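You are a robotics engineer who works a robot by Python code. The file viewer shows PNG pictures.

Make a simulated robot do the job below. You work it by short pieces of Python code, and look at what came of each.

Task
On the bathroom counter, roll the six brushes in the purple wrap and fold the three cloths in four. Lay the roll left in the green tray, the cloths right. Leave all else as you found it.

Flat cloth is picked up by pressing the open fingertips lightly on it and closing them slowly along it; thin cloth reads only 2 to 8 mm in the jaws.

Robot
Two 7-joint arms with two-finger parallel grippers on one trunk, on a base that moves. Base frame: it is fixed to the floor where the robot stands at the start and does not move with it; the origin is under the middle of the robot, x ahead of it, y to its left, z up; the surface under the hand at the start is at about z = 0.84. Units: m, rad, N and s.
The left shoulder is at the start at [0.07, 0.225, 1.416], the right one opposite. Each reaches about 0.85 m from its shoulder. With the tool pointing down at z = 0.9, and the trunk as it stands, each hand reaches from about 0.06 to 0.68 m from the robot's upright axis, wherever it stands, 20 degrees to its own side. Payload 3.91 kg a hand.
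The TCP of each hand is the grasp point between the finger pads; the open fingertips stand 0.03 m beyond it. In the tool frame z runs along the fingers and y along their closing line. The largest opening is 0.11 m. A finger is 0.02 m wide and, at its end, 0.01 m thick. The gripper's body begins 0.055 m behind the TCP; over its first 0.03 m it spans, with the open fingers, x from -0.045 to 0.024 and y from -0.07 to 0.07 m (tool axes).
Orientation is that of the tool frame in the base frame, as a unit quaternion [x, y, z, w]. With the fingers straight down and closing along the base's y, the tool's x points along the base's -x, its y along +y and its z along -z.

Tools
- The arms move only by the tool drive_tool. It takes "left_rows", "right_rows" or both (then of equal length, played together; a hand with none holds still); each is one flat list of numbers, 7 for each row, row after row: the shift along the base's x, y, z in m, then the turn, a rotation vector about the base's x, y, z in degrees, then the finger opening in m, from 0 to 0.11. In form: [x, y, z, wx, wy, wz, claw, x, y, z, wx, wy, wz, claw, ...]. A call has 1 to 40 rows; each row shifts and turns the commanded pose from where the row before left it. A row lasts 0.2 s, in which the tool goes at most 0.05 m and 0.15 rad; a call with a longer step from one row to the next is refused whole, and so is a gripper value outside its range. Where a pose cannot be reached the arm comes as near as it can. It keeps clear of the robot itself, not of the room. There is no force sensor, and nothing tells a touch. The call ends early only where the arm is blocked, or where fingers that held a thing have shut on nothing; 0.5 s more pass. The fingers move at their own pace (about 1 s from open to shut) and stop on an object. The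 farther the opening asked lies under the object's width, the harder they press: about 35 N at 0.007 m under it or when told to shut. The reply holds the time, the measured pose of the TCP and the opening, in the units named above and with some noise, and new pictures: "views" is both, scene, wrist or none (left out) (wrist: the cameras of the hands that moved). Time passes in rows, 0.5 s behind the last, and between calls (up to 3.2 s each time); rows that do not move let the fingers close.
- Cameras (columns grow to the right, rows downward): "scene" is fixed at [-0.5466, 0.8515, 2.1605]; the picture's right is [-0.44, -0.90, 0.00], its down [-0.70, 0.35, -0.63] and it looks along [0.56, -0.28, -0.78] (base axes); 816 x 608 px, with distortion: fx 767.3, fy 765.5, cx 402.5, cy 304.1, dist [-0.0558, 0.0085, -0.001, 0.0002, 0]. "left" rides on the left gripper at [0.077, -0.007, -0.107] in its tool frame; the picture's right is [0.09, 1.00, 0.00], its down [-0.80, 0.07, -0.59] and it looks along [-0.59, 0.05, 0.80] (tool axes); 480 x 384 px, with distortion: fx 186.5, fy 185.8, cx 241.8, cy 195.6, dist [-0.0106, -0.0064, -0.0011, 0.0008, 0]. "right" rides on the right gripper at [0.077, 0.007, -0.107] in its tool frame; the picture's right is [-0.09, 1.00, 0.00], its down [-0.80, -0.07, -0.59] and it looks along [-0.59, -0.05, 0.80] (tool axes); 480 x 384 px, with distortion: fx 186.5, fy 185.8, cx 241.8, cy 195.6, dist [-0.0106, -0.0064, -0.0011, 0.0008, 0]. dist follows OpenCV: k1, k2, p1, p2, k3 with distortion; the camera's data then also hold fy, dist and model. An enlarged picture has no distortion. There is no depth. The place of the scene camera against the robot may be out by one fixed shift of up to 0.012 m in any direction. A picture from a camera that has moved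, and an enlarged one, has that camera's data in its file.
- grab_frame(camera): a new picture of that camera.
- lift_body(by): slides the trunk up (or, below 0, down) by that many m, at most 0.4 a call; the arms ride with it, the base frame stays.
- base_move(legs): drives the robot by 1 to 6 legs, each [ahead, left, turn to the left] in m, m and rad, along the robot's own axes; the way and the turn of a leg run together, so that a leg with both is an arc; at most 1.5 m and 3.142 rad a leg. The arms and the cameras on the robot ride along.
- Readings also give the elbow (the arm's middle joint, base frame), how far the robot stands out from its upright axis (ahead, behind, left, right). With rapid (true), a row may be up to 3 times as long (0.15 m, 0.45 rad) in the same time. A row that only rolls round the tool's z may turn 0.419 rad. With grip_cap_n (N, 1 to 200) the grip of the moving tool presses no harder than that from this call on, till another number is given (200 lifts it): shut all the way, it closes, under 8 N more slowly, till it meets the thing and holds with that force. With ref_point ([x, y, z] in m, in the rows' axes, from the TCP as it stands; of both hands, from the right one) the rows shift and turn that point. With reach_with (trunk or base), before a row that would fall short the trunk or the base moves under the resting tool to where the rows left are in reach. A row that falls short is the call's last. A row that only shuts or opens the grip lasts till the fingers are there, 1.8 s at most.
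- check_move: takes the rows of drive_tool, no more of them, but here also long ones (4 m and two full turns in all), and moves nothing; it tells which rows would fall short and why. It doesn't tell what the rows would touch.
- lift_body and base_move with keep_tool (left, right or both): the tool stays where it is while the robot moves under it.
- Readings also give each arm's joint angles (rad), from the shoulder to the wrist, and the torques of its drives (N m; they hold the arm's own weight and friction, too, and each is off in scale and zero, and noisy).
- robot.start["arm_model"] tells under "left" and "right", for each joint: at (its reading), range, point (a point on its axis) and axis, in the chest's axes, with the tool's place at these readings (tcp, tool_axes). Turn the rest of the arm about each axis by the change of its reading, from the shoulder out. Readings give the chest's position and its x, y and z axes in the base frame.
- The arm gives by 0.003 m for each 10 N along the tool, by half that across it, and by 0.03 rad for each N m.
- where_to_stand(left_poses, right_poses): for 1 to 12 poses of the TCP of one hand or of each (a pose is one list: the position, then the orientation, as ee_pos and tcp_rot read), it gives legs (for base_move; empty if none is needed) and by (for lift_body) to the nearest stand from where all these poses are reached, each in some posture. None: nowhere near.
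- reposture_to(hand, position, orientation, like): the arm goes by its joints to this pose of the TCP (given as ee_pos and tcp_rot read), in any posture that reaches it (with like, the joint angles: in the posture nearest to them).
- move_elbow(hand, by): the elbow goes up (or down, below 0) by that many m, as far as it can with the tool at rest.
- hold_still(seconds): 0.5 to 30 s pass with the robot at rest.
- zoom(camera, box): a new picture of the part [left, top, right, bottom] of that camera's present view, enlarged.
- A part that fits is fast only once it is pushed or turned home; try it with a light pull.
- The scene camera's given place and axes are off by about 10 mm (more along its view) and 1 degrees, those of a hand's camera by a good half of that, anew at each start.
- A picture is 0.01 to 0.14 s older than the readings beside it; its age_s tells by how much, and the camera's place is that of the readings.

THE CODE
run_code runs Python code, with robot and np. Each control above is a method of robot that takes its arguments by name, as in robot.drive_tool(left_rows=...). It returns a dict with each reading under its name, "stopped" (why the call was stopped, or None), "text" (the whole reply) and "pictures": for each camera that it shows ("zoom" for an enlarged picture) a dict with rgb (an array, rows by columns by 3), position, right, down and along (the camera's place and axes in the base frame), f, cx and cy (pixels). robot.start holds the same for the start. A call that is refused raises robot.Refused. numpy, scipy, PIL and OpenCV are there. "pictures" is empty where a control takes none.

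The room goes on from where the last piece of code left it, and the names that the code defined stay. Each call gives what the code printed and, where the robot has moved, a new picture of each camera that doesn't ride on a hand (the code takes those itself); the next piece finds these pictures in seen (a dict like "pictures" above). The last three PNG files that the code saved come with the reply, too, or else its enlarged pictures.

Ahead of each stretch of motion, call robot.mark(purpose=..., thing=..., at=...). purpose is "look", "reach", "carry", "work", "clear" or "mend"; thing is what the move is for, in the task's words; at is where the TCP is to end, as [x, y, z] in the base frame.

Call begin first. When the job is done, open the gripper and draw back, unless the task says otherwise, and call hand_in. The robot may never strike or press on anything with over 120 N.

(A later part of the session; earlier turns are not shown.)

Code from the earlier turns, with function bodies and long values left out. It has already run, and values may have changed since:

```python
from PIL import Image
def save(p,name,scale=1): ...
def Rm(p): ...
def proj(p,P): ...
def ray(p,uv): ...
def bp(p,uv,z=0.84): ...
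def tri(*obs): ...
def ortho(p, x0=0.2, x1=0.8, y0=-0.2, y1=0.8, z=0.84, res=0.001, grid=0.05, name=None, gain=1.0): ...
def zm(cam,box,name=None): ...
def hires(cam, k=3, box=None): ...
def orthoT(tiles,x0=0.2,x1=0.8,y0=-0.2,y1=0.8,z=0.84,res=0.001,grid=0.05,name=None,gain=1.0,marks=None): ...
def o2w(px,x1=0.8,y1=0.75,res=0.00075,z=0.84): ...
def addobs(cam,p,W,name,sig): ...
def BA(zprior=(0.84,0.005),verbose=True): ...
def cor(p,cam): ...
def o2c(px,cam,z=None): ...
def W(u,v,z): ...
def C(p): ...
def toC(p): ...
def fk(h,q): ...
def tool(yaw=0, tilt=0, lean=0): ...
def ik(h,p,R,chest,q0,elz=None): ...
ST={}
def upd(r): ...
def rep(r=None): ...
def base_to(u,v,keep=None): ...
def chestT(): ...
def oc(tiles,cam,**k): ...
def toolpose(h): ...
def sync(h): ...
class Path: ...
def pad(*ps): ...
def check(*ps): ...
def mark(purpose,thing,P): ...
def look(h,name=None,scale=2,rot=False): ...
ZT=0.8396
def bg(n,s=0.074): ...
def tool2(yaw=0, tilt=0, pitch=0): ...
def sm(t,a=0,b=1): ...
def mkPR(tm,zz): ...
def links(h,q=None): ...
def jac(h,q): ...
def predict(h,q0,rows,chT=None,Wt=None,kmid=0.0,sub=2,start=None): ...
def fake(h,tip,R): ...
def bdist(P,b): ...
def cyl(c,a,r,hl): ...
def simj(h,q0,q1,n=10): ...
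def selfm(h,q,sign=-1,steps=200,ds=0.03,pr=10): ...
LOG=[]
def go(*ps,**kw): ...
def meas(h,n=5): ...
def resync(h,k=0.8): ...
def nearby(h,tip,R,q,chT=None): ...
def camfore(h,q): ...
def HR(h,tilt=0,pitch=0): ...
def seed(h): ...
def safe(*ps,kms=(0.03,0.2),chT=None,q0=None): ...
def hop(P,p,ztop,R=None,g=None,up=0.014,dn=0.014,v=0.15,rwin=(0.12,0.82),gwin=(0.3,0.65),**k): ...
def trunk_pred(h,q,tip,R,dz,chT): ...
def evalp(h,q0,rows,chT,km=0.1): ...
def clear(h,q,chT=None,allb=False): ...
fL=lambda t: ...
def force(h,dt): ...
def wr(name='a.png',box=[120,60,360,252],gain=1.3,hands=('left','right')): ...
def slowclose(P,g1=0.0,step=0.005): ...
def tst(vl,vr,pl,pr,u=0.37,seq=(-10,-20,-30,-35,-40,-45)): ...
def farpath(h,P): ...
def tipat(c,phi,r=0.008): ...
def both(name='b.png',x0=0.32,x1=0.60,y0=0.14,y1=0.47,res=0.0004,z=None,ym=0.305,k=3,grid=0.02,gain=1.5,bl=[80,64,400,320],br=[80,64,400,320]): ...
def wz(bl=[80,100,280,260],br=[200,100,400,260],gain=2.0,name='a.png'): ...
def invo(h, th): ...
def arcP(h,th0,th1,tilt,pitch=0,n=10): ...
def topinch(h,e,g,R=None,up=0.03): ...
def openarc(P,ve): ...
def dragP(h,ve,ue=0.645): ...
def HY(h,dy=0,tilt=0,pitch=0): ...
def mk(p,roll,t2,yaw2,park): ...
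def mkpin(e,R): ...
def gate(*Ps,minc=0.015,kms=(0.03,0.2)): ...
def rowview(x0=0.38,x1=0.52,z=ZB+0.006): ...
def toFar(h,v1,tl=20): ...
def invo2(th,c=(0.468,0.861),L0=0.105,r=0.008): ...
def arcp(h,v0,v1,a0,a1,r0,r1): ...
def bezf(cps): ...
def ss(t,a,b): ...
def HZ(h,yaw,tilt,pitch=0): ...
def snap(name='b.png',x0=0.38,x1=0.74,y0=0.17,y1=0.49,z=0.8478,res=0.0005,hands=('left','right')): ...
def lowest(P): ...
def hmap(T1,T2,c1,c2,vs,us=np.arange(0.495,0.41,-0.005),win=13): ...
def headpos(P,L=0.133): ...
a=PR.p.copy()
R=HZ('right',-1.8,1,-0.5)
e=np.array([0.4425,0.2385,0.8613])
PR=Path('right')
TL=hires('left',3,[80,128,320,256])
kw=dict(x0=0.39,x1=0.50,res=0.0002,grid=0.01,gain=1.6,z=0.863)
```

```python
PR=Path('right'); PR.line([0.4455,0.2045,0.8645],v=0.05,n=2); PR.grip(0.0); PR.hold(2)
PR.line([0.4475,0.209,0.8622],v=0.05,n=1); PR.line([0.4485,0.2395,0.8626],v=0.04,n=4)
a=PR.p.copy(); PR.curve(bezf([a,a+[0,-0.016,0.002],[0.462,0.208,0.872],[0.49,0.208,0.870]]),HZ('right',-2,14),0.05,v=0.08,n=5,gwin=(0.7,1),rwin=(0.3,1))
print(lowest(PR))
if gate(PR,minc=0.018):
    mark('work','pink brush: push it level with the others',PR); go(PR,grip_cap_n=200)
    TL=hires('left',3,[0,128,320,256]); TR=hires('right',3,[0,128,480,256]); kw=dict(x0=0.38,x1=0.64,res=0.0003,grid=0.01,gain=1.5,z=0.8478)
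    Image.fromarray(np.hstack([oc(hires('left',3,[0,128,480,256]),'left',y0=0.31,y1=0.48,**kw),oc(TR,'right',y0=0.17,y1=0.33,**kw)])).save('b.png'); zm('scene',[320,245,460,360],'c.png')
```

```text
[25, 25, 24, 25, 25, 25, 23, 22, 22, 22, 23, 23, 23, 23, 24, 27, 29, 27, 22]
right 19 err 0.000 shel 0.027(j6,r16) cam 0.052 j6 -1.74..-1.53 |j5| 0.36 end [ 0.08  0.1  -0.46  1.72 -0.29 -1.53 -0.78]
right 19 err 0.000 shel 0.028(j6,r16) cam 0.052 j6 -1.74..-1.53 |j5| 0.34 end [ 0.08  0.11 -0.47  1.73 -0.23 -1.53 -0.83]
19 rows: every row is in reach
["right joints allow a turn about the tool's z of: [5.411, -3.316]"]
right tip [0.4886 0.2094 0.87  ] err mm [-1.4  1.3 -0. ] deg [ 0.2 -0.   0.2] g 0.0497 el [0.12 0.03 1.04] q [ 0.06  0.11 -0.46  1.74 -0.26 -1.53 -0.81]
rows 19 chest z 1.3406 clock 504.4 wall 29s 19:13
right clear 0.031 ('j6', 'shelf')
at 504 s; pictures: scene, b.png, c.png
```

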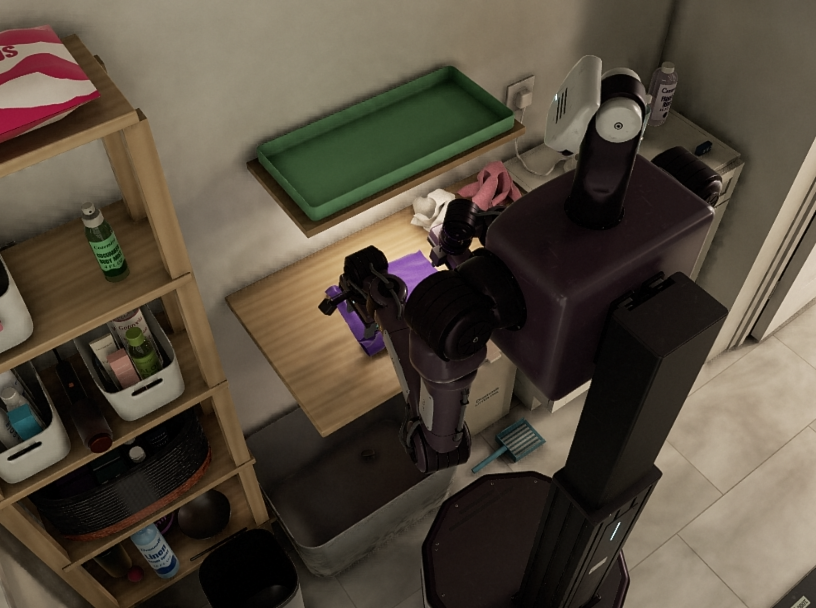

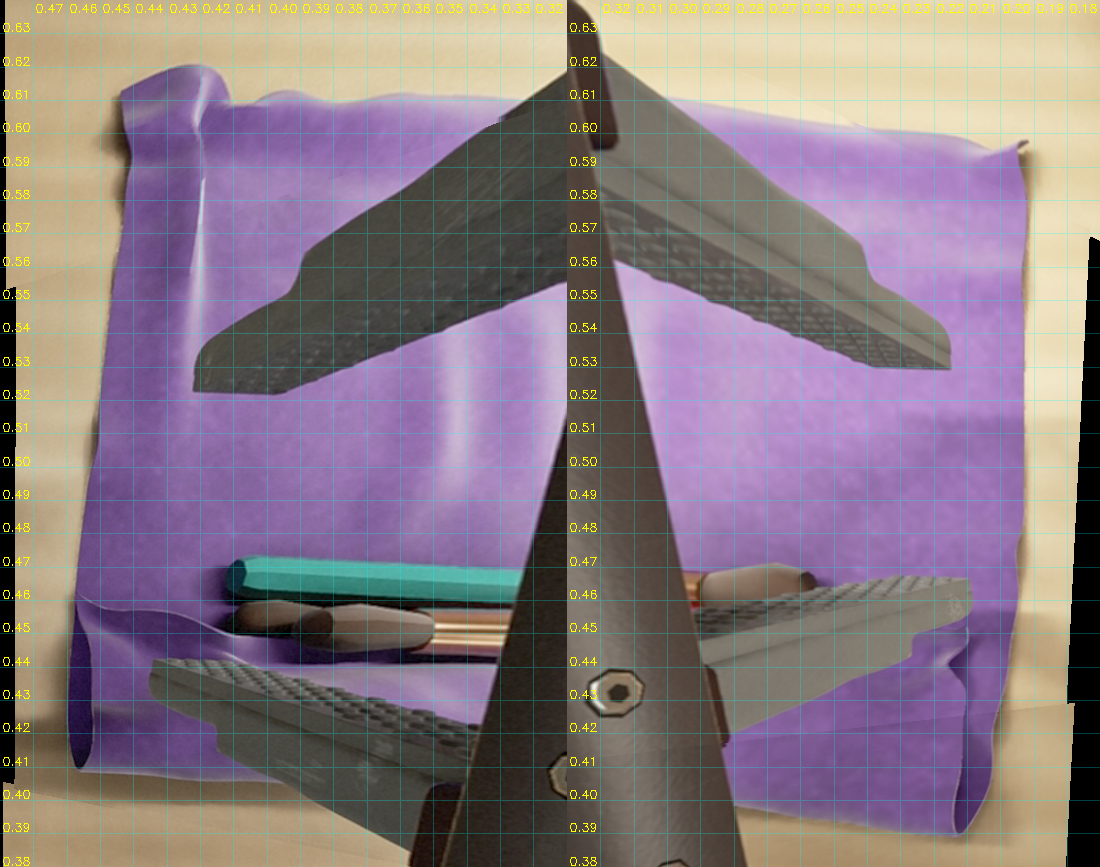

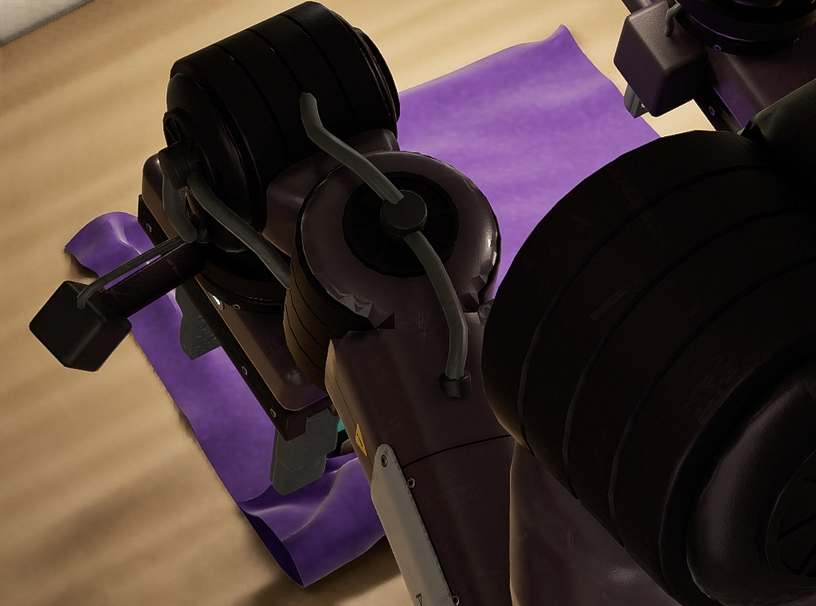

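```python
PL=Path('left'); a=PL.p.copy(); e=np.array([0.578,0.432,0.871])
PL.curve(bezf([a,[0.50,0.44,0.884],[0.55,0.434,0.874],e]),HZ('left',0,25),0.03,v=0.14,n=6,rwin=(0.1,0.8),gwin=(0,0.3))
PR=Path('right'); a=PR.p.copy(); e=np.array([0.578,0.216,0.860])
PR.curve(bezf([a,[0.52,0.21,0.868],e]),HZ('right',-6,23),0.028,v=0.14,n=6,rwin=(0.1,0.8),gwin=(0,0.3))
print(lowest(PL),lowest(PR))
if gate(PL,PR,minc=0.018):
    mark('reach','purple wrap: far corners',PL); go(PL,PR,grip_cap_n=200)
    wz([120,120,320,280],[160,120,360,280],gain=1.5)
    TL2=hires('left',3,[0,128,480,256]); TR2=hires('right',3,[0,128,480,256]); kw=dict(x0=0.44,x1=0.64,res=0.00025,grid=0.01,gain=1.5,z=0.8478)
    Image.fromarray(np.hstack([oc(TL2,'left',y0=0.33,y1=0.48,**kw),oc(TR2,'right',y0=0.17,y1=0.31,**kw)])).save('b.png'); zm('scene',[310,255,400,325],'c.png')
```

```text
[38, 36, 31, 26, 22, 21] [23, 21, 18, 14, 12, 11]
left 6 err 0.000 shel 0.036(j6,r3) cam 0.081 j6 -1.58..-1.27 |j5| 0.23 end [ 0.08  0.04 -0.25  1.63  0.18 -1.27 -1.49]
left 6 err 0.000 shel 0.031(j6,r3) cam 0.080 j6 -1.58..-1.27 |j5| 0.18 end [ 0.1   0.12 -0.27  1.63 -0.07 -1.27 -1.2 ]
right 6 err 0.000 shel 0.027(j6,r1) cam 0.063 j6 -1.52..-1.32 |j5| 0.26 end [ 0.32  0.15 -0.63  1.46 -0.17 -1.32 -0.68]
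right 6 err 0.000 shel 0.026(j6,r1) cam 0.063 j6 -1.52..-1.32 |j5| 0.27 end [ 0.34  0.16 -0.63  1.45 -0.25 -1.32 -0.59]
6 rows: every row is in reach
["left joints allow a turn about the tool's z of: [4.189, -0.873]", "right joints allow a turn about the tool's z of: [1.92, -4.538]"]
left tip [0.5781 0.4317 0.8714] err mm [ 0.1 -0.4  0.4] deg [ 0.3  0.  -0. ] g 0.0306 el [0.13 0.51 1.04] q [ 0.08  0.02 -0.27  1.64  0.28 -1.27 -1.57]
right tip [0.5765 0.2175 0.8597] err mm [-1.4  1.3 -0.2] deg [0.3 0.2 0.3] g 0.0277 el [0.19 0.02 1.06] q [ 0.3   0.15 -0.62  1.48 -0.16 -1.33 -0.7 ]
rows 6 chest z 1.3408 clock 506.0 wall 2s 19:14
left clear 0.038 ('j6', 'shelf')
right clear 0.033 ('j6', 'shelf')
at 506 s; pictures: scene, a.png, b.png, c.png
```

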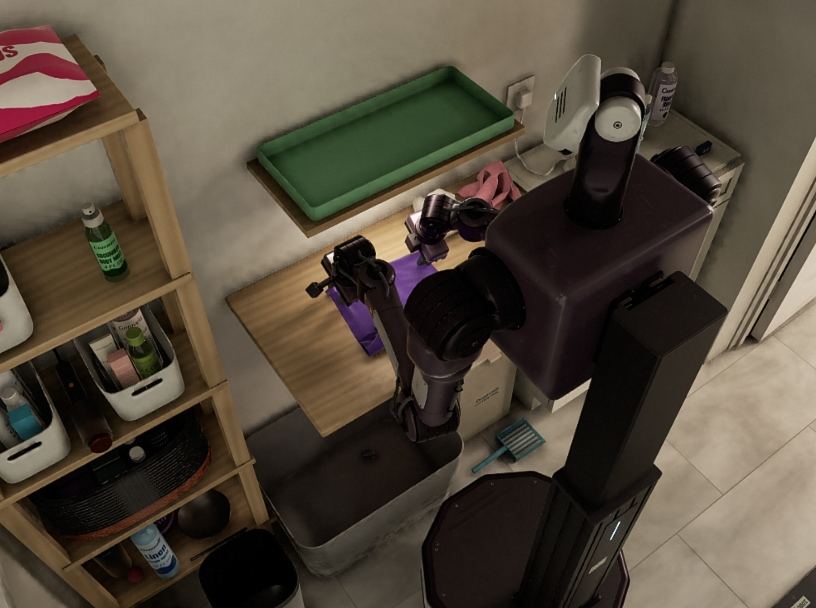

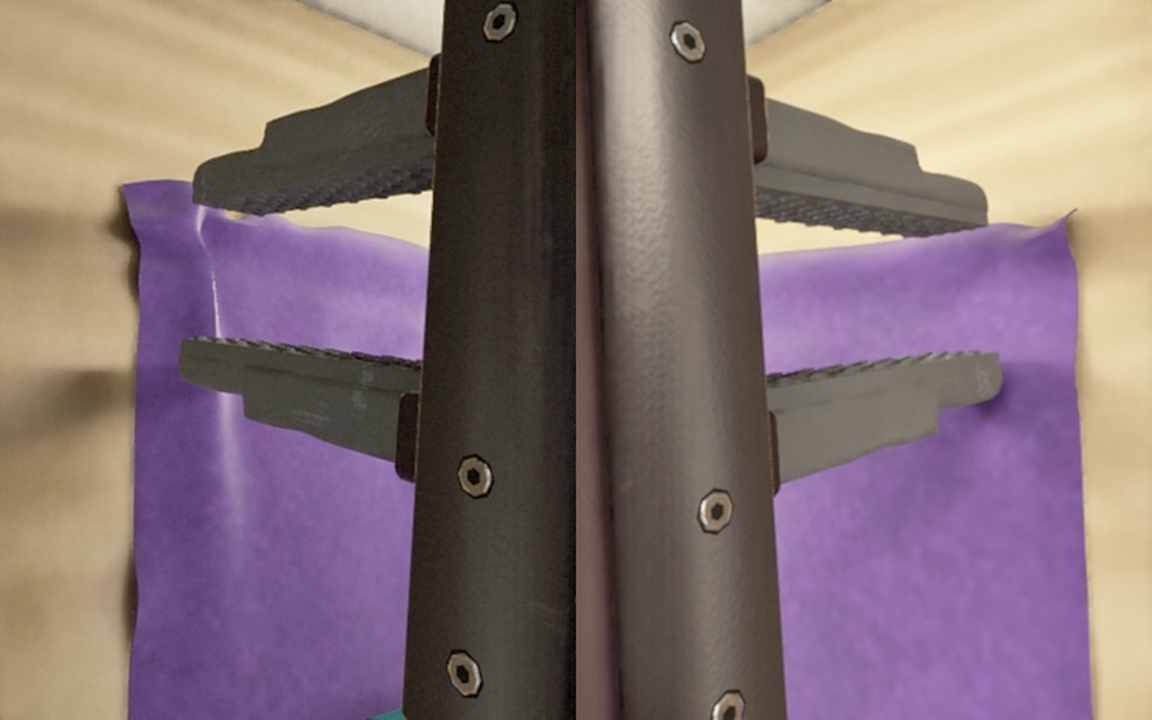

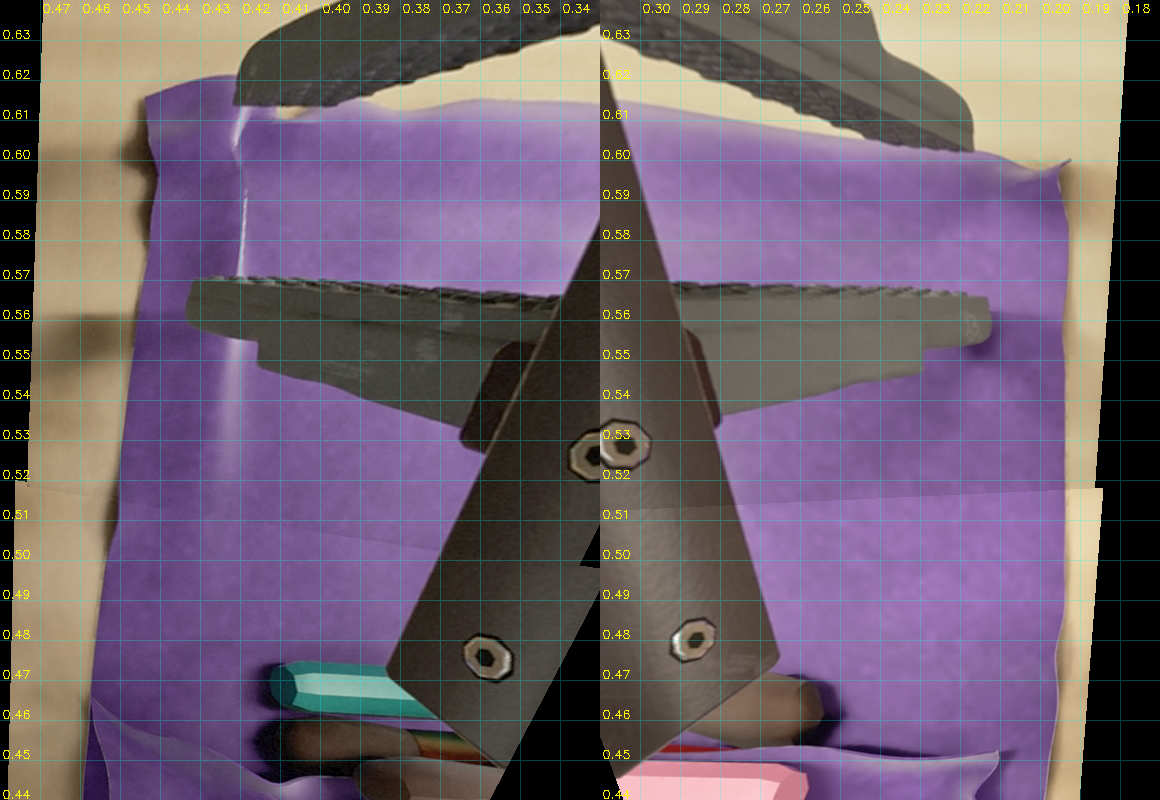

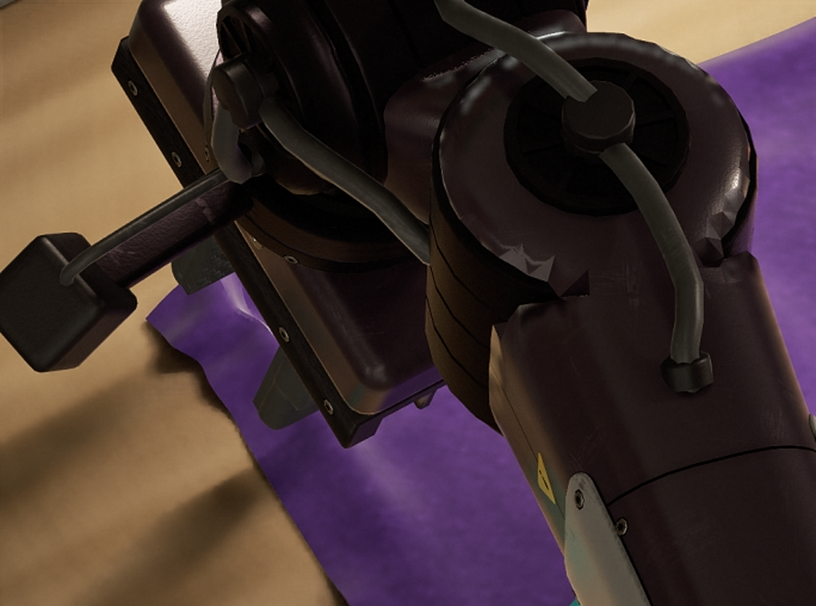

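```python
for i,l in enumerate(LOG):
    h,q0,rows,q1,cT=l
    p,R,g=rows[-1]
    if p[0]>0.59 and p[2]<0.841: print(i,h,len(rows),np.round(p,4),'tilt %.1f'%np.degrees(np.arcsin(R.as_matrix()[0,2])),'pitch %.1f'%np.degrees(np.arcsin(R.as_matrix()[1,2])),g,np.round(q1,2),np.round(cT[0],3))
for t in (2,6,10):
  for h,p in (('left',[0.613,0.432,0.8391]),('right',[0.598,0.212,0.8391])):
    P=Path(h); P.line(p,HZ(h,0,t)); 
    for km in (0.03,0.2):
        Q,s=evalp(h,ST[h+'_joint angles'],P.rows,chestT(),km); print(t,p,s,'endclear %.3f'%clear(h,Q[-1],chestT(),True)['shelf'][0])
```

```text
164 left 8 [0.599  0.428  0.8391] tilt 0.0 pitch 0.0 0.027 [ 0.45 -0.08 -0.17  1.12  0.24 -1.57 -1.62] [0.024 0.282 1.34 ]
165 right 8 [0.6    0.232  0.8391] tilt -0.0 pitch 0.0 0.027 [ 0.6  -0.14 -0.26  0.9  -0.45 -1.5  -0.83] [0.024 0.282 1.34 ]
166 left 1 [0.599  0.428  0.8391] tilt 0.0 pitch 0.0 0.0 [ 0.46 -0.08 -0.18  1.12  0.24 -1.57 -1.62] [0.023 0.283 1.34 ]
167 right 1 [0.6    0.232  0.8391] tilt -0.0 pitch 0.0 0.0 [ 0.6  -0.14 -0.26  0.9  -0.45 -1.5  -0.84] [0.023 0.283 1.34 ]
2 [0.613, 0.432, 0.8391] err 0.000 shel 0.036(j5,r3) wall 0.057(body,r5) cam 0.081 j6 -1.51..-1.31 |j5| 0.24 endclear 0.037
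2 [0.613, 0.432, 0.8391] err 0.000 shel 0.035(j5,r3) wall 0.057(body,r5) cam 0.077 j6 -1.51..-1.31 |j5| 0.17 endclear 0.037
2 [0.598, 0.212, 0.8391] err 0.000 shel 0.030(j5,r2) cam 0.067 j6 -1.49..-1.35 |j5| 0.38 endclear 0.034
2 [0.598, 0.212, 0.8391] err 0.000 shel 0.029(j5,r2) cam 0.066 j6 -1.48..-1.35 |j5| 0.46 endclear 0.033
6 [0.613, 0.432, 0.8391] err 0.000 shel 0.036(j5,r2) cam 0.081 j6 -1.47..-1.31 |j5| 0.23 endclear 0.042
6 [0.613, 0.432, 0.8391] err 0.000 shel 0.036(j5,r2) cam 0.079 j6 -1.47..-1.32 |j5| 0.17 endclear 0.041
6 [0.598, 0.212, 0.8391] err 0.000 shel 0.031(j5,r2) cam 0.069 j6 -1.45..-1.35 |j5| 0.37 endclear 0.036
6 [0.598, 0.212, 0.8391] err 0.000 shel 0.030(j5,r2) cam 0.067 j6 -1.44..-1.35 |j5| 0.44 endclear 0.035
10 [0.613, 0.432, 0.8391] err 0.000 shel 0.039(j6,r1) cam 0.081 j6 -1.41..-1.30 |j5| 0.23 endclear 0.045
10 [0.613, 0.432, 0.8391] err 0.000 shel 0.038(j6,r1) cam 0.080 j6 -1.42..-1.30 |j5| 0.17 endclear 0.044
10 [0.598, 0.212, 0.8391] err 0.000 shel 0.033(j5,r2) cam 0.070 j6 -1.40..-1.34 |j5| 0.36 endclear 0.037
10 [0.598, 0.212, 0.8391] err 0.000 shel 0.032(j5,r2) cam 0.069 j6 -1.39..-1.34 |j5| 0.44 endclear 0.035
at 506 s; pictures: none, as the robot has not moved
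```

```python
PL=Path('left'); a=PL.p.copy(); e=np.array([0.616,0.4335,0.8391])
PL.curve(bezf([a,[0.60,0.433,0.862],e+[0,0,0.014],e]),HZ('left',2,0),0.022,v=0.08,n=8,fR=lambda t:HZ('left',2*t,25*(1-ss(t,0.15,0.85))))
PR=Path('right'); a=PR.p.copy(); e=np.array([0.6025,0.2095,0.8391])
PR.curve(bezf([a,[0.592,0.213,0.855],e+[0,0,0.012],e]),HZ('right',-6,0),0.022,v=0.08,n=8,fR=lambda t:HZ('right',-6,23*(1-ss(t,0.1,0.85))))
print(lowest(PL),lowest(PR))
if gate(PL,PR,minc=0.018):
    mark('reach','purple wrap: far corners',PL); go(PL,PR,grip_cap_n=200)
    PL=Path('left'); PR=Path('right'); PL.grip(0.0); PR.grip(0.0); go(PL,PR,grip_cap_n=20)
    wz([120,120,320,280],[160,120,360,280],gain=1.5)
```

```text
[19, 16, 14, 13, 12, 10, 4, -1] [10, 9, 8, 9, 8, 7, 3, -1]
left 8 err 0.000 shel 0.030(j5,r5) wall 0.049(body,r8) cam 0.081 j6 -1.54..-1.25 |j5| 0.24 end [ 0.53 -0.08 -0.12  0.99  0.11 -1.53 -1.5 ]
left 8 err 0.000 shel 0.029(j5,r5) wall 0.049(body,r8) cam 0.073 j6 -1.54..-1.26 |j5| 0.24 end [ 0.54 -0.04 -0.09  0.98 -0.24 -1.53 -1.19]
right 8 err 0.000 shel 0.027(j5,r4) cam 0.064 j6 -1.52..-1.32 |j5| 0.34 end [ 0.58 -0.13 -0.24  0.92 -0.34 -1.5  -0.87]
right 8 err 0.000 shel 0.026(j5,r4) cam 0.063 j6 -1.51..-1.32 |j5| 0.44 end [ 0.59 -0.12 -0.23  0.9  -0.44 -1.49 -0.77]
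8 rows: every row is in reach
["left joints allow a turn about the tool's z of: [4.014, -1.92]", "right joints allow a turn about the tool's z of: [1.222, -4.189]"]
left tip [0.6151 0.4338 0.8413] err mm [-0.8  0.1  2.2] deg [0.3 0.1 0.1] g 0.0216 el [0.26 0.48 1.09] q [ 0.52 -0.08 -0.14  1.02  0.19 -1.54 -1.56]
right tip [0.6011 0.2111 0.8413] err mm [-1.3  1.5  2.2] deg [ 0.3  0.1 -0.1] g 0.0218 el [0.26 0.1  1.1 ] q [ 0.55 -0.13 -0.23  0.96 -0.33 -1.52 -0.88]
rows 8 chest z 1.3409 clock 508.1 wall 32s 19:15
left clear 0.031 ('fore', 'shelf')
right clear 0.030 ('fore', 'shelf')
["left joints allow a turn about the tool's z of: [4.014, -1.92]", "right joints allow a turn about the tool's z of: [1.222, -4.189]"]
left tip [0.6158 0.4336 0.8413] err mm [-0.1  0.   2.2] deg [0.1 0.1 0. ] g 0.002 el [0.26 0.48 1.09] q [ 0.52 -0.08 -0.13  1.02  0.18 -1.54 -1.56]
right tip [0.6012 0.2115 0.8414] err mm [-1.4  1.9  2.3] deg [ 0.2 -0.1  0.1] g 0.0015 el [0.26 0.1  1.1 ] q [ 0.55 -0.13 -0.23  0.97 -0.33 -1.52 -0.88]
rows 1 chest z 1.3408 clock 510.2 wall 30s 19:16
left clear 0.031 ('fore', 'shelf')
right clear 0.030 ('fore', 'shelf')
at 510 s; pictures: scene, a.png
```

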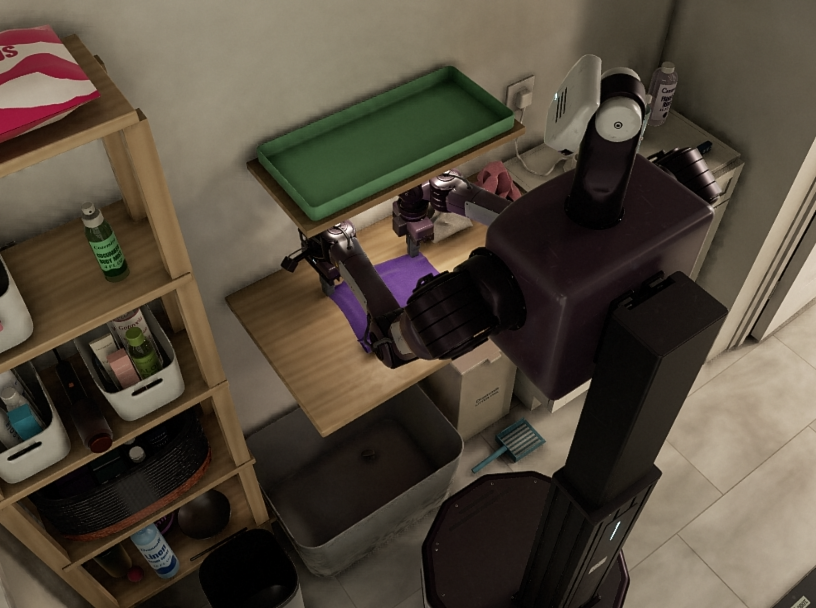

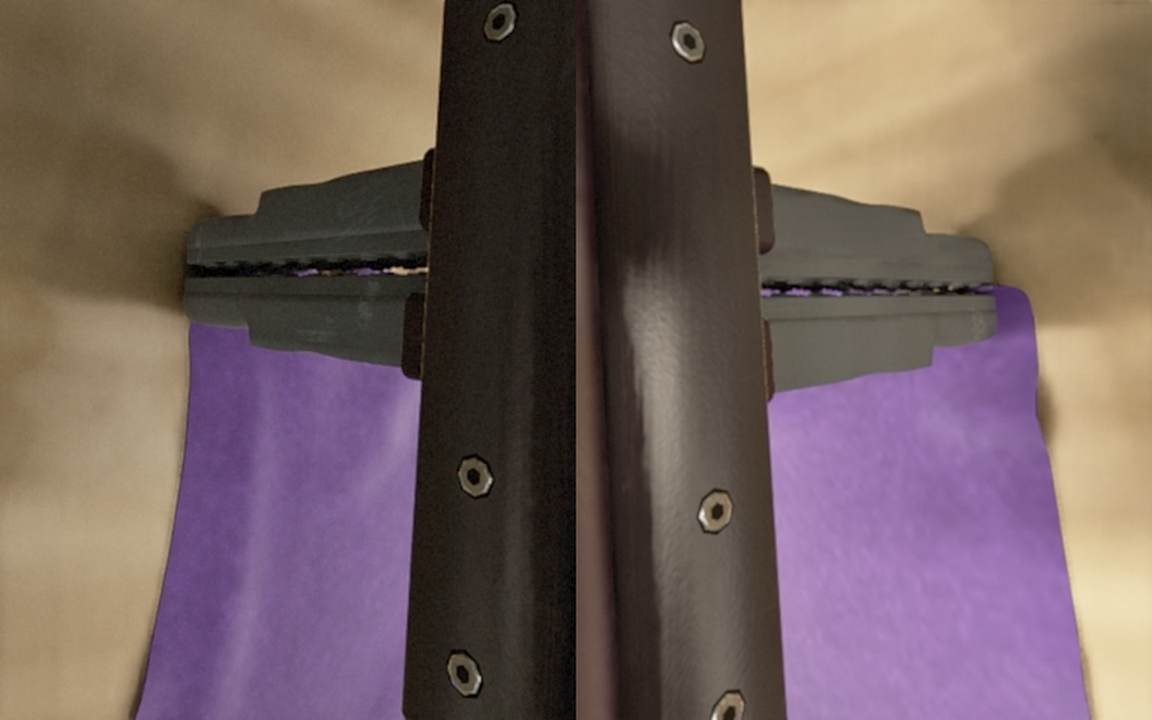

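```python
TP={'left':(0.474,0.848,0.139,0.441),'right':(0.469,0.848,0.130,0.208)}
Ps=[]
for h in ('left','right'):
    P=Path(h); cu,cz,r,v1=TP[h]; p0=P.p.copy(); y0={'left':2,'right':-6}[h]
    a0=np.degrees(np.arctan2(p0[2]-cz,p0[0]-cu)); r0=np.hypot(p0[2]-cz,p0[0]-cu)
    def f(t,a0=a0,r0=r0,cu=cu,cz=cz,r=r,p0=p0,v1=v1):
        a=np.radians(a0+(72-a0)*(0.35*t+0.65*t*t)); rr=r0+(r-0.008-r0)*ss(t,0,0.8)
        return np.array([cu+rr*np.cos(a),p0[1]+(v1-p0[1])*ss(t,0.1,0.7),cz+rr*np.sin(a)])
    P.curve(f,HZ(h,-2,46),v=0.12,n=15,fR=lambda t,h=h,y0=y0:HZ(h,y0+(-2-y0)*t,46*ss(t,0.03,0.62)))
    Ps.append(P); print(h,len(P.rows),np.round(P.p,3),lowest(P))
if gate(*Ps,minc=0.018):
    mark('work','purple wrap: roll the tail over',Ps[0]); go(*Ps,grip_cap_n=20)
    wr('a.png',box=[60,40,420,328],gain=1.7)
    both('b.png',x0=0.36,x1=0.54,y0=0.17,y1=0.49,ym=0.33,res=0.0003,bl=[0,128,480,256],br=[0,128,480,256],grid=0.01,gain=1.8,z=0.8478)
```

```text
left 15 [0.514 0.441 0.973] [6, 12, 18, 24, 30, 37, 44, 55, 70, 84, 97, 108, 118, 123, 126]
right 15 [0.507 0.208 0.964] [6, 11, 17, 22, 27, 33, 40, 49, 62, 76, 89, 100, 110, 115, 117]
left 15 err 0.000 shel 0.028(j5,r3) wall 0.052(body,r1) cam 0.081 j6 -1.54..-0.92 |j5| 0.31 end [-0.25  0.35 -0.39  2.17  0.31 -1.06 -1.38]
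left 15 err 0.000 shel 0.027(j5,r4) wall 0.052(body,r1) cam 0.079 j6 -1.54..-0.96 |j5| 0.11 end [ 0.03  0.82 -0.67  2.17  0.01 -1.1  -0.6 ]
right 15 err 0.000 shel 0.020(j5,r4) cam 0.065 j6 -1.51..-1.16 |j5| 0.43 end [ 0.62  0.68 -1.43  2.04  0.43 -1.35 -0.51]
right 15 err 0.000 shel 0.019(j5,r4) cam 0.065 j6 -1.51..-1.17 |j5| 0.35 end [ 0.67  0.71 -1.43  2.05  0.19 -1.36 -0.28]
15 rows: every row is in reach
["left joints allow a turn about the tool's z of: [4.189, -0.698]", "right joints allow a turn about the tool's z of: [3.84, -5.061]"]
left tip [0.5141 0.4411 0.9724] err mm [-0.3 -0.  -0.1] deg [-0.   0.1  0.3] g 0.002 el [0.03 0.56 1.05] q [-0.29  0.2  -0.36  2.17  0.43 -1.04 -1.62]
right tip [0.5055 0.2085 0.9632] err mm [-1.2  0.5 -0.9] deg [ 0.1 -0.1 -0. ] g 0.0018 el [ 0.23 -0.12  1.14] q [ 0.61  0.68 -1.45  2.05  0.55 -1.34 -0.61]
rows 15 chest z 1.3405 clock 513.7 wall 40s 19:17
left clear 0.046 ('body', 'shelf')
right clear 0.059 ('body', 'shelf')
at 514 s; pictures: scene, a.png, b.png
```

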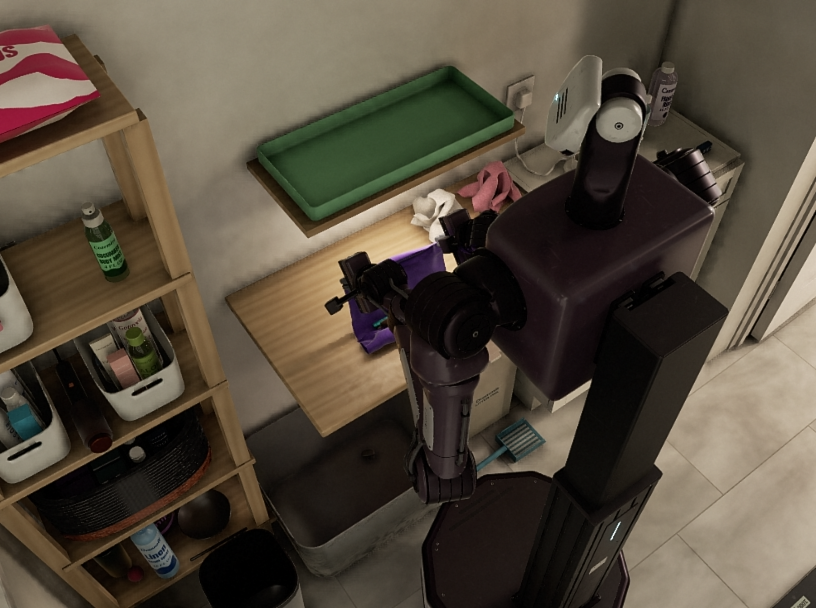

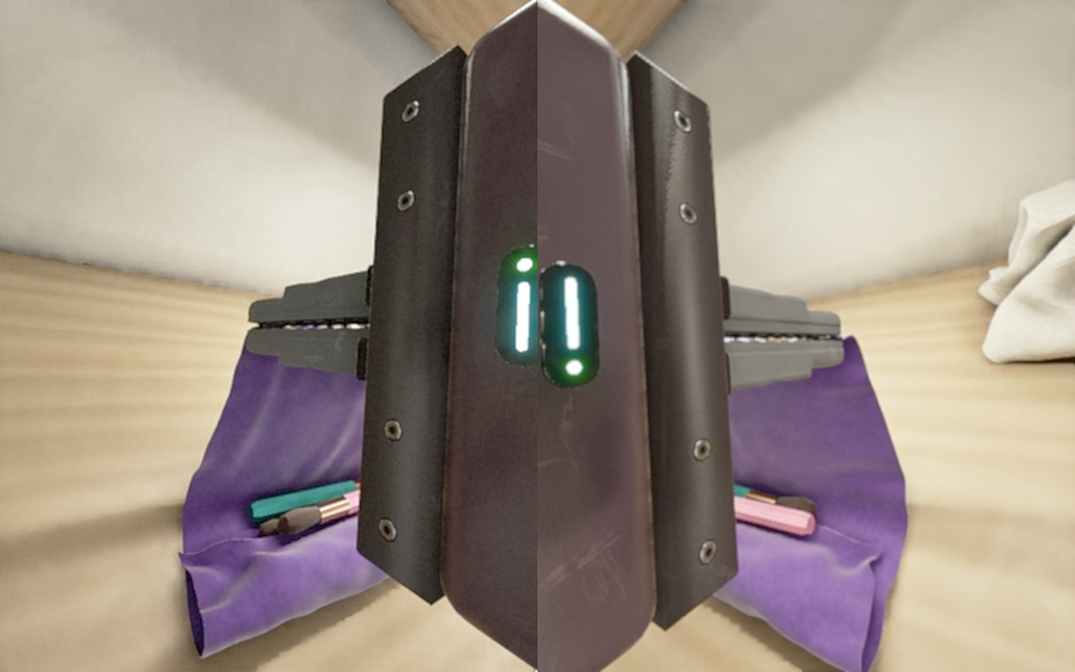

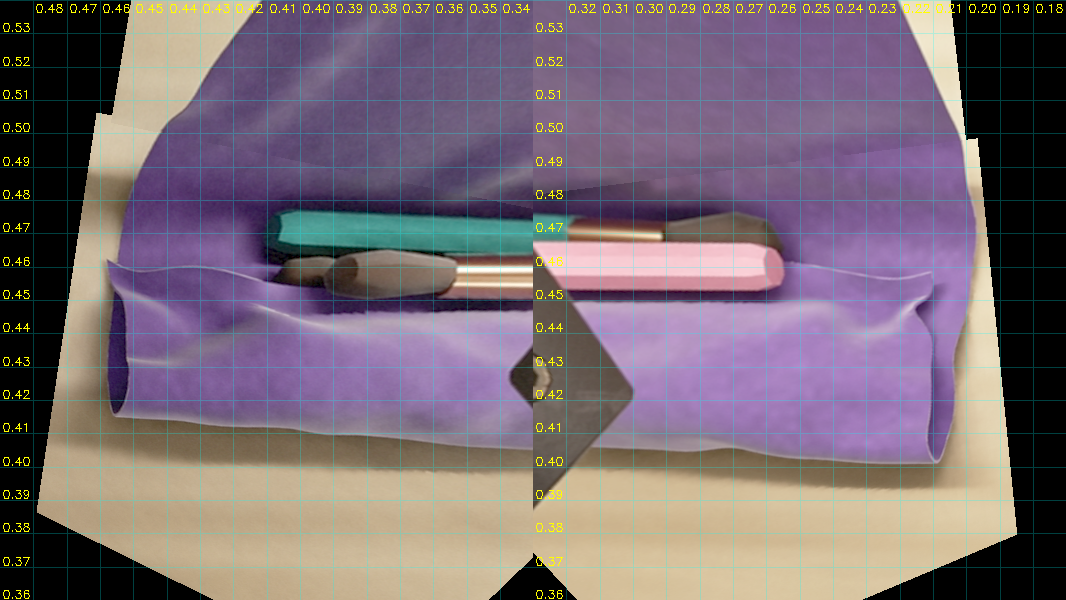

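```python
def invo(circ,L,th):
    # end of a string of length L, starting at the bottom of circ[0], wrapped counter-clockwise, leaving at heading th (deg)
    s=0; cur=0.0; i=0
    while True:
        cu,cz,r=circ[i]
        if i+1<len(circ):
            nu,nz,nr=circ[i+1]; D=np.hypot(nu-cu,nz-cz); phi=np.degrees(np.arctan2(nz-cz,nu-cu))%360-np.degrees(np.arcsin((nr-r)/D))
        else: phi=1e9
        if th<=phi:
            s+=r*np.radians(th-cur); t=np.radians(th)
            return np.array([cu+r*np.sin(t),cz-r*np.cos(t)])+(L-s)*np.array([np.cos(t),np.sin(t)])
        s+=r*np.radians(phi-cur)+np.sqrt(D*D-(nr-r)**2); cur=phi; i+=1
CI={'left':[(0.470,0.009,0.0085),(0.455,0.0235,0.0085),(0.437,0.0215,0.011),(0.418,0.007,0.008)],'right':[(0.4675,0.010,0.0105),(0.455,0.0235,0.008),(0.434,0.0215,0.011),(0.413,0.007,0.008)]}
LL={'left':0.143,'right':0.1335}
Ps=[]
for h in ('left','right'):
    P=Path(h); p0=P.p.copy()
    ths=np.arange(180,240,0.2); the=ths[np.argmin([abs(invo(CI[h],LL[h],t)[1]-0.012) for t in ths])]
    q0=invo(CI[h],LL[h],76); off=np.array([p0[0],p0[2]-ZT])-q0
    def f(t,h=h,the=the,off=off,p0=p0):
        q=invo(CI[h],LL[h],76+(the-76)*t)+off*(1-ss(t,0,0.5)); return np.array([q[0],p0[1],q[1]+ZT])
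    P.curve(f,HZ(h,-2,36),v=0.11,n=14,rwin=(0.2,0.9)); Ps.append(P); print(h,the,np.round(off,4),[np.round(r[0][[0,2]],3).tolist() for r in P.rows],lowest(P)[-3:])
gate(*Ps,minc=0.012)
```

```text
left 195.5999999999991 [ 0.0044 -0.0018] [[0.507, 0.974], [0.492, 0.976], [0.473, 0.977], [0.455, 0.974], [0.436, 0.97], [0.419, 0.963], [0.403, 0.953], [0.389, 0.941], [0.377, 0.927], [0.368, 0.911], [0.362, 0.893], [0.36, 0.874], [0.361, 0.859], [0.362, 0.852]] [29, 14, 6]
right 199.5999999999989 [0.0001 0.0009] [[0.5, 0.965], [0.487, 0.967], [0.471, 0.967], [0.454, 0.965], [0.438, 0.96], [0.422, 0.953], [0.408, 0.943], [0.396, 0.932], [0.385, 0.919], [0.377, 0.904], [0.373, 0.887], [0.371, 0.871], [0.373, 0.858], [0.375, 0.852]] [25, 13, 6]
left 14 err 0.000 shel 0.050(body,r1) cam 0.081 j6 -1.04..-0.81 |j5| 0.66 end [-0.62  0.5  -0.53  2.16  0.51 -0.81 -1.35]
left 14 err 0.000 shel 0.050(body,r1) cam 0.081 j6 -1.05..-0.93 |j5| 0.83 end [-0.22  0.89 -1.01  2.15  0.63 -0.93 -0.93]
right 14 err 0.000 shel 0.060(body,r1) coun 0.060(body,r14) cam 0.060 j6 -1.50..-1.35 |j5| 0.67 end [ 0.76  0.66 -1.98  2.02  0.53 -1.35 -0.18]
right 14 err 0.000 shel 0.060(body,r1) coun 0.060(body,r14) cam 0.060 j6 -1.49..-1.36 |j5| 0.51 end [ 0.87  0.66 -1.99  2.04  0.08 -1.36  0.27]
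14 rows: every row is in reach
at 514 s; pictures: scene
```

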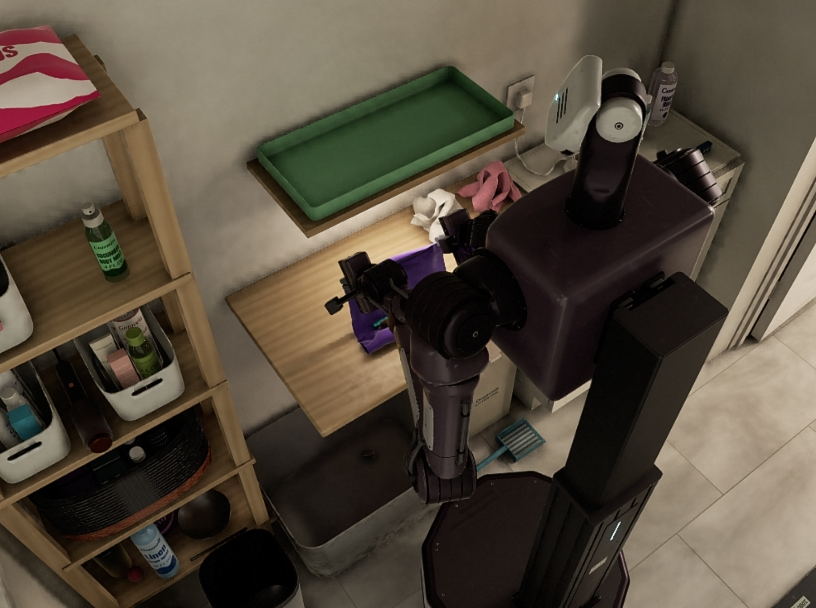

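```python
mark('work','purple wrap: roll the tail over',Ps[0]); go(*Ps,grip_cap_n=20)
wr('a.png',box=[100,60,400,300],gain=1.6)
both('b.png',x0=0.34,x1=0.52,y0=0.17,y1=0.49,ym=0.33,res=0.0003,bl=[160,128,480,256],br=[0,128,320,256],grid=0.01,gain=1.6,z=0.8478); zm('scene',[330,275,440,365],'c.png')
```

```text
["left joints allow a turn about the tool's z of: [3.316, -1.396]", "right joints allow a turn about the tool's z of: [4.887, -5.236]"]
left tip [0.3623 0.441  0.8524] err mm [-0.1  0.   0.7] deg [-0.  -0.1  0.2] g 0.002 el [-0.07  0.61  1.11] q [-0.68  0.36 -0.46  2.16  0.49 -0.78 -1.48]
right tip [0.373  0.2088 0.8508] err mm [-1.6  0.7 -0.8] deg [ 0.3 -0.1 -0.1] g 0.0018 el [ 0.25 -0.11  1.15] q [ 0.75  0.65 -2.    2.02  0.66 -1.34 -0.27]
rows 14 chest z 1.3408 clock 517.1 wall 28s 19:19
left clear 0.073 ('body', 'counter')
right clear 0.063 ('body', 'counter')
at 517 s; pictures: scene, a.png, b.png, c.png
```

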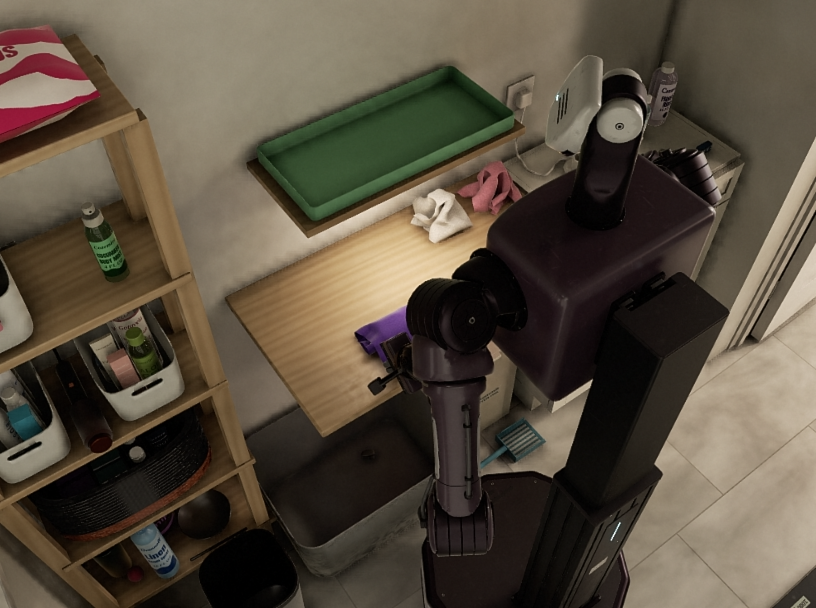

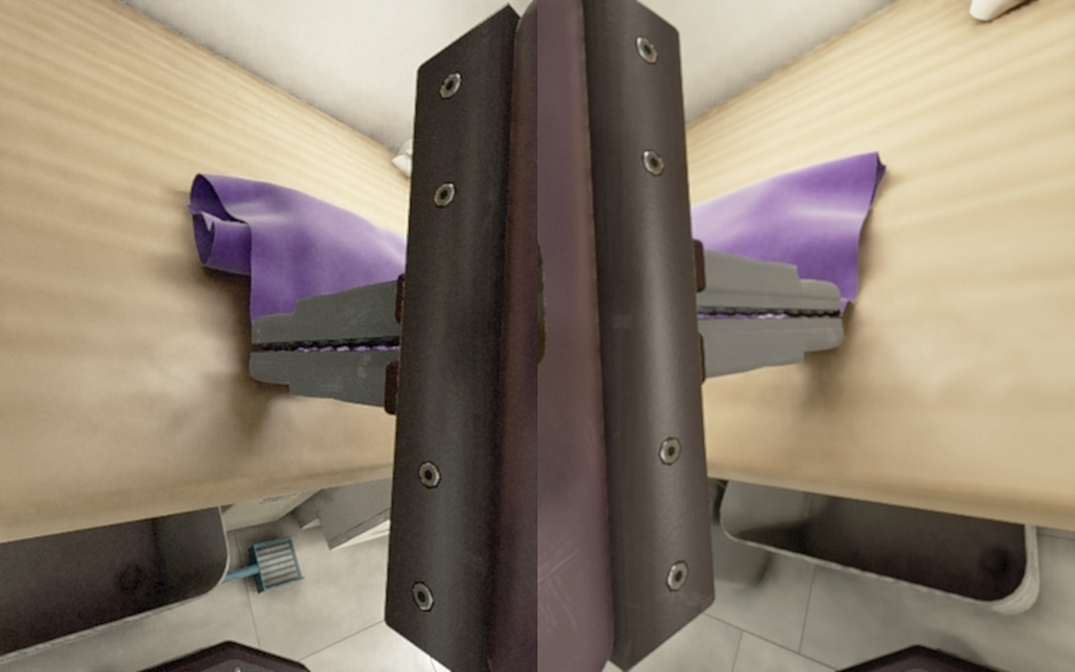

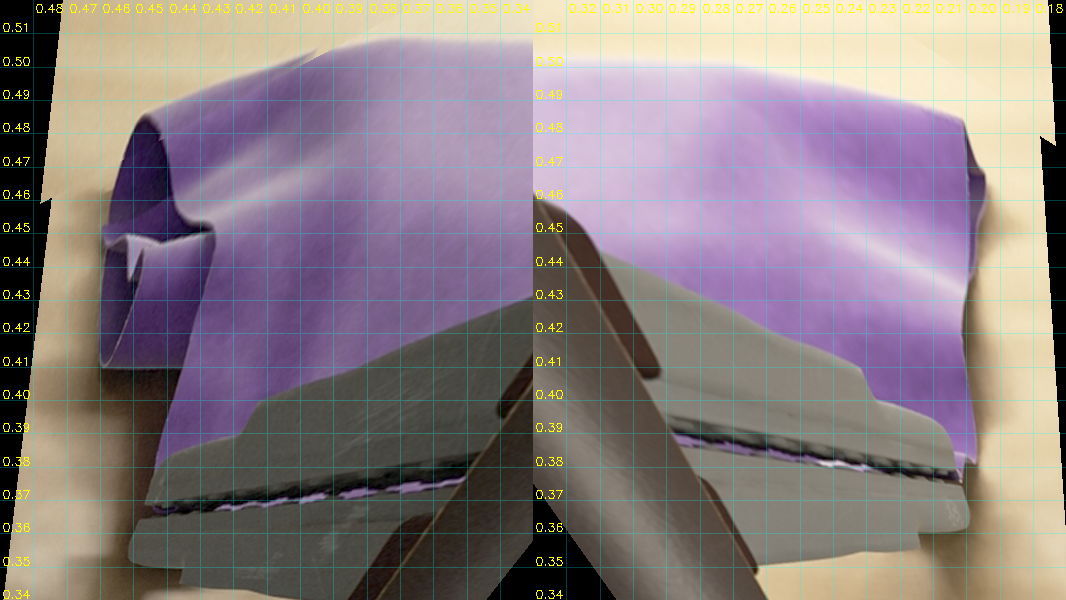

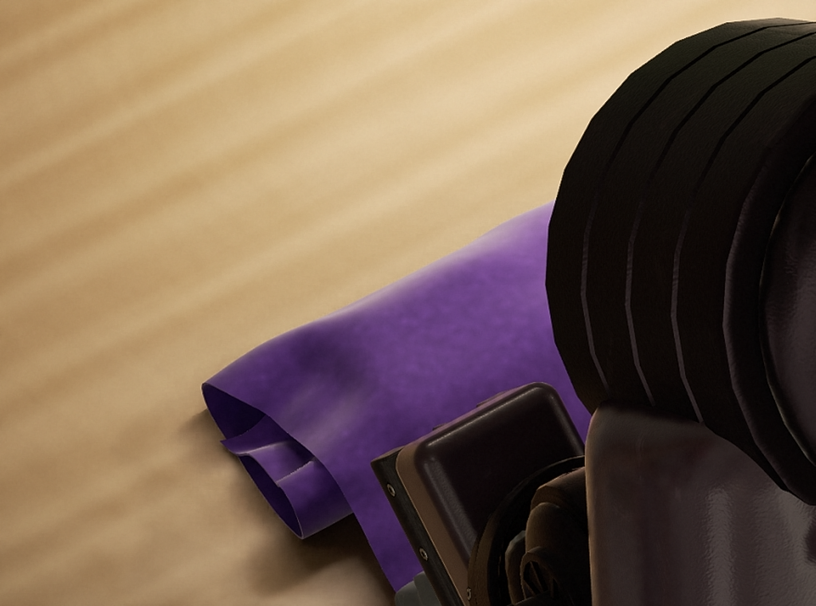

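```python
Ps=[]
for h,v1 in (('left',0.447),('right',0.205)):
    P=Path(h); P.by([-0.005,0,-0.0015],v=0.04,n=2); P.hold(1,g=0.009); P.hold(1)
    a=P.p.copy(); z=P.R.apply([0,0,1]); e=np.array([0.425,v1,0.893])
    P.curve(bezf([a,a-z*0.03,[0.35,a[1],0.895],[0.39,v1,0.90],e]),HZ(h,-2,3),0.10,v=0.12,n=9,rwin=(0.3,1),gwin=(0.55,0.9)); Ps.append(P); print(lowest(P))
if gate(*Ps,minc=0.015):
    mark('clear','purple wrap: tail',Ps[0]); go(*Ps,grip_cap_n=200)
    wr('a.png',box=[100,60,400,300],gain=1.6)
    TL1=hires('left',4,[0,96,480,288]); TR1=hires('right',4,[0,96,480,288]); kw=dict(x0=0.33,x1=0.52,res=0.0003,grid=0.01,gain=1.6,z=0.8478)
    Image.fromarray(np.hstack([oc(TL1,'left',y0=0.32,y1=0.49,**kw),oc(TR1,'right',y0=0.17,y1=0.34,**kw)])).save('b.png'); zm('scene',[330,275,440,365],'c.png')
```

```text
[5, 5, 2, 2, 8, 21, 34, 43, 49, 49, 49, 49, 50]
[5, 5, 2, 2, 8, 20, 34, 42, 48, 48, 49, 49, 50]
left 13 err 0.000 shel 0.049(j6,r13) cam 0.077 j6 -1.78..-0.78 |j5| 0.54 end [-0.13  0.08 -0.24  1.97  0.21 -1.78 -1.55]
left 13 err 0.000 shel 0.040(j6,r13) cam 0.067 j6 -1.78..-0.79 |j5| 0.65 end [-0.15 -0.05 -0.07  1.97 -0.28 -1.78 -1.27]
right 13 err 0.000 shel 0.040(j6,r13) cam 0.063 j6 -1.78..-1.34 |j5| 0.67 end [-0.01  0.08 -0.52  1.87  0.17 -1.78 -1.19]
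right 13 err 0.000 shel 0.035(j6,r13) cam 0.057 j6 -1.78..-1.34 |j5| 0.61 end [-0.03  0.03 -0.43  1.87 -0.08 -1.78 -1.04]
13 rows: every row is in reach
["left joints allow a turn about the tool's z of: [1.92, -1.047]", "right joints allow a turn about the tool's z of: [0.698, -2.269]"]
left tip [0.4244 0.4474 0.8938] err mm [-0.4  0.4  0.8] deg [ 0.   0.2 -0. ] g 0.1003 el [0.08 0.55 1.04] q [-0.1   0.16 -0.35  1.97  0.46 -1.79 -1.68]
right tip [0.4232 0.2059 0.8928] err mm [-1.8  0.8 -0.2] deg [ 0.2 -0.1  0.1] g 0.1003 el [0.1  0.03 1.04] q [ 0.    0.12 -0.57  1.88  0.35 -1.78 -1.3 ]
rows 13 chest z 1.3414 clock 520.9 wall 41s 19:20
left clear 0.050 ('j6', 'shelf')
right clear 0.047 ('j6', 'shelf')
at 521 s; pictures: scene, a.png, b.png, c.png
```

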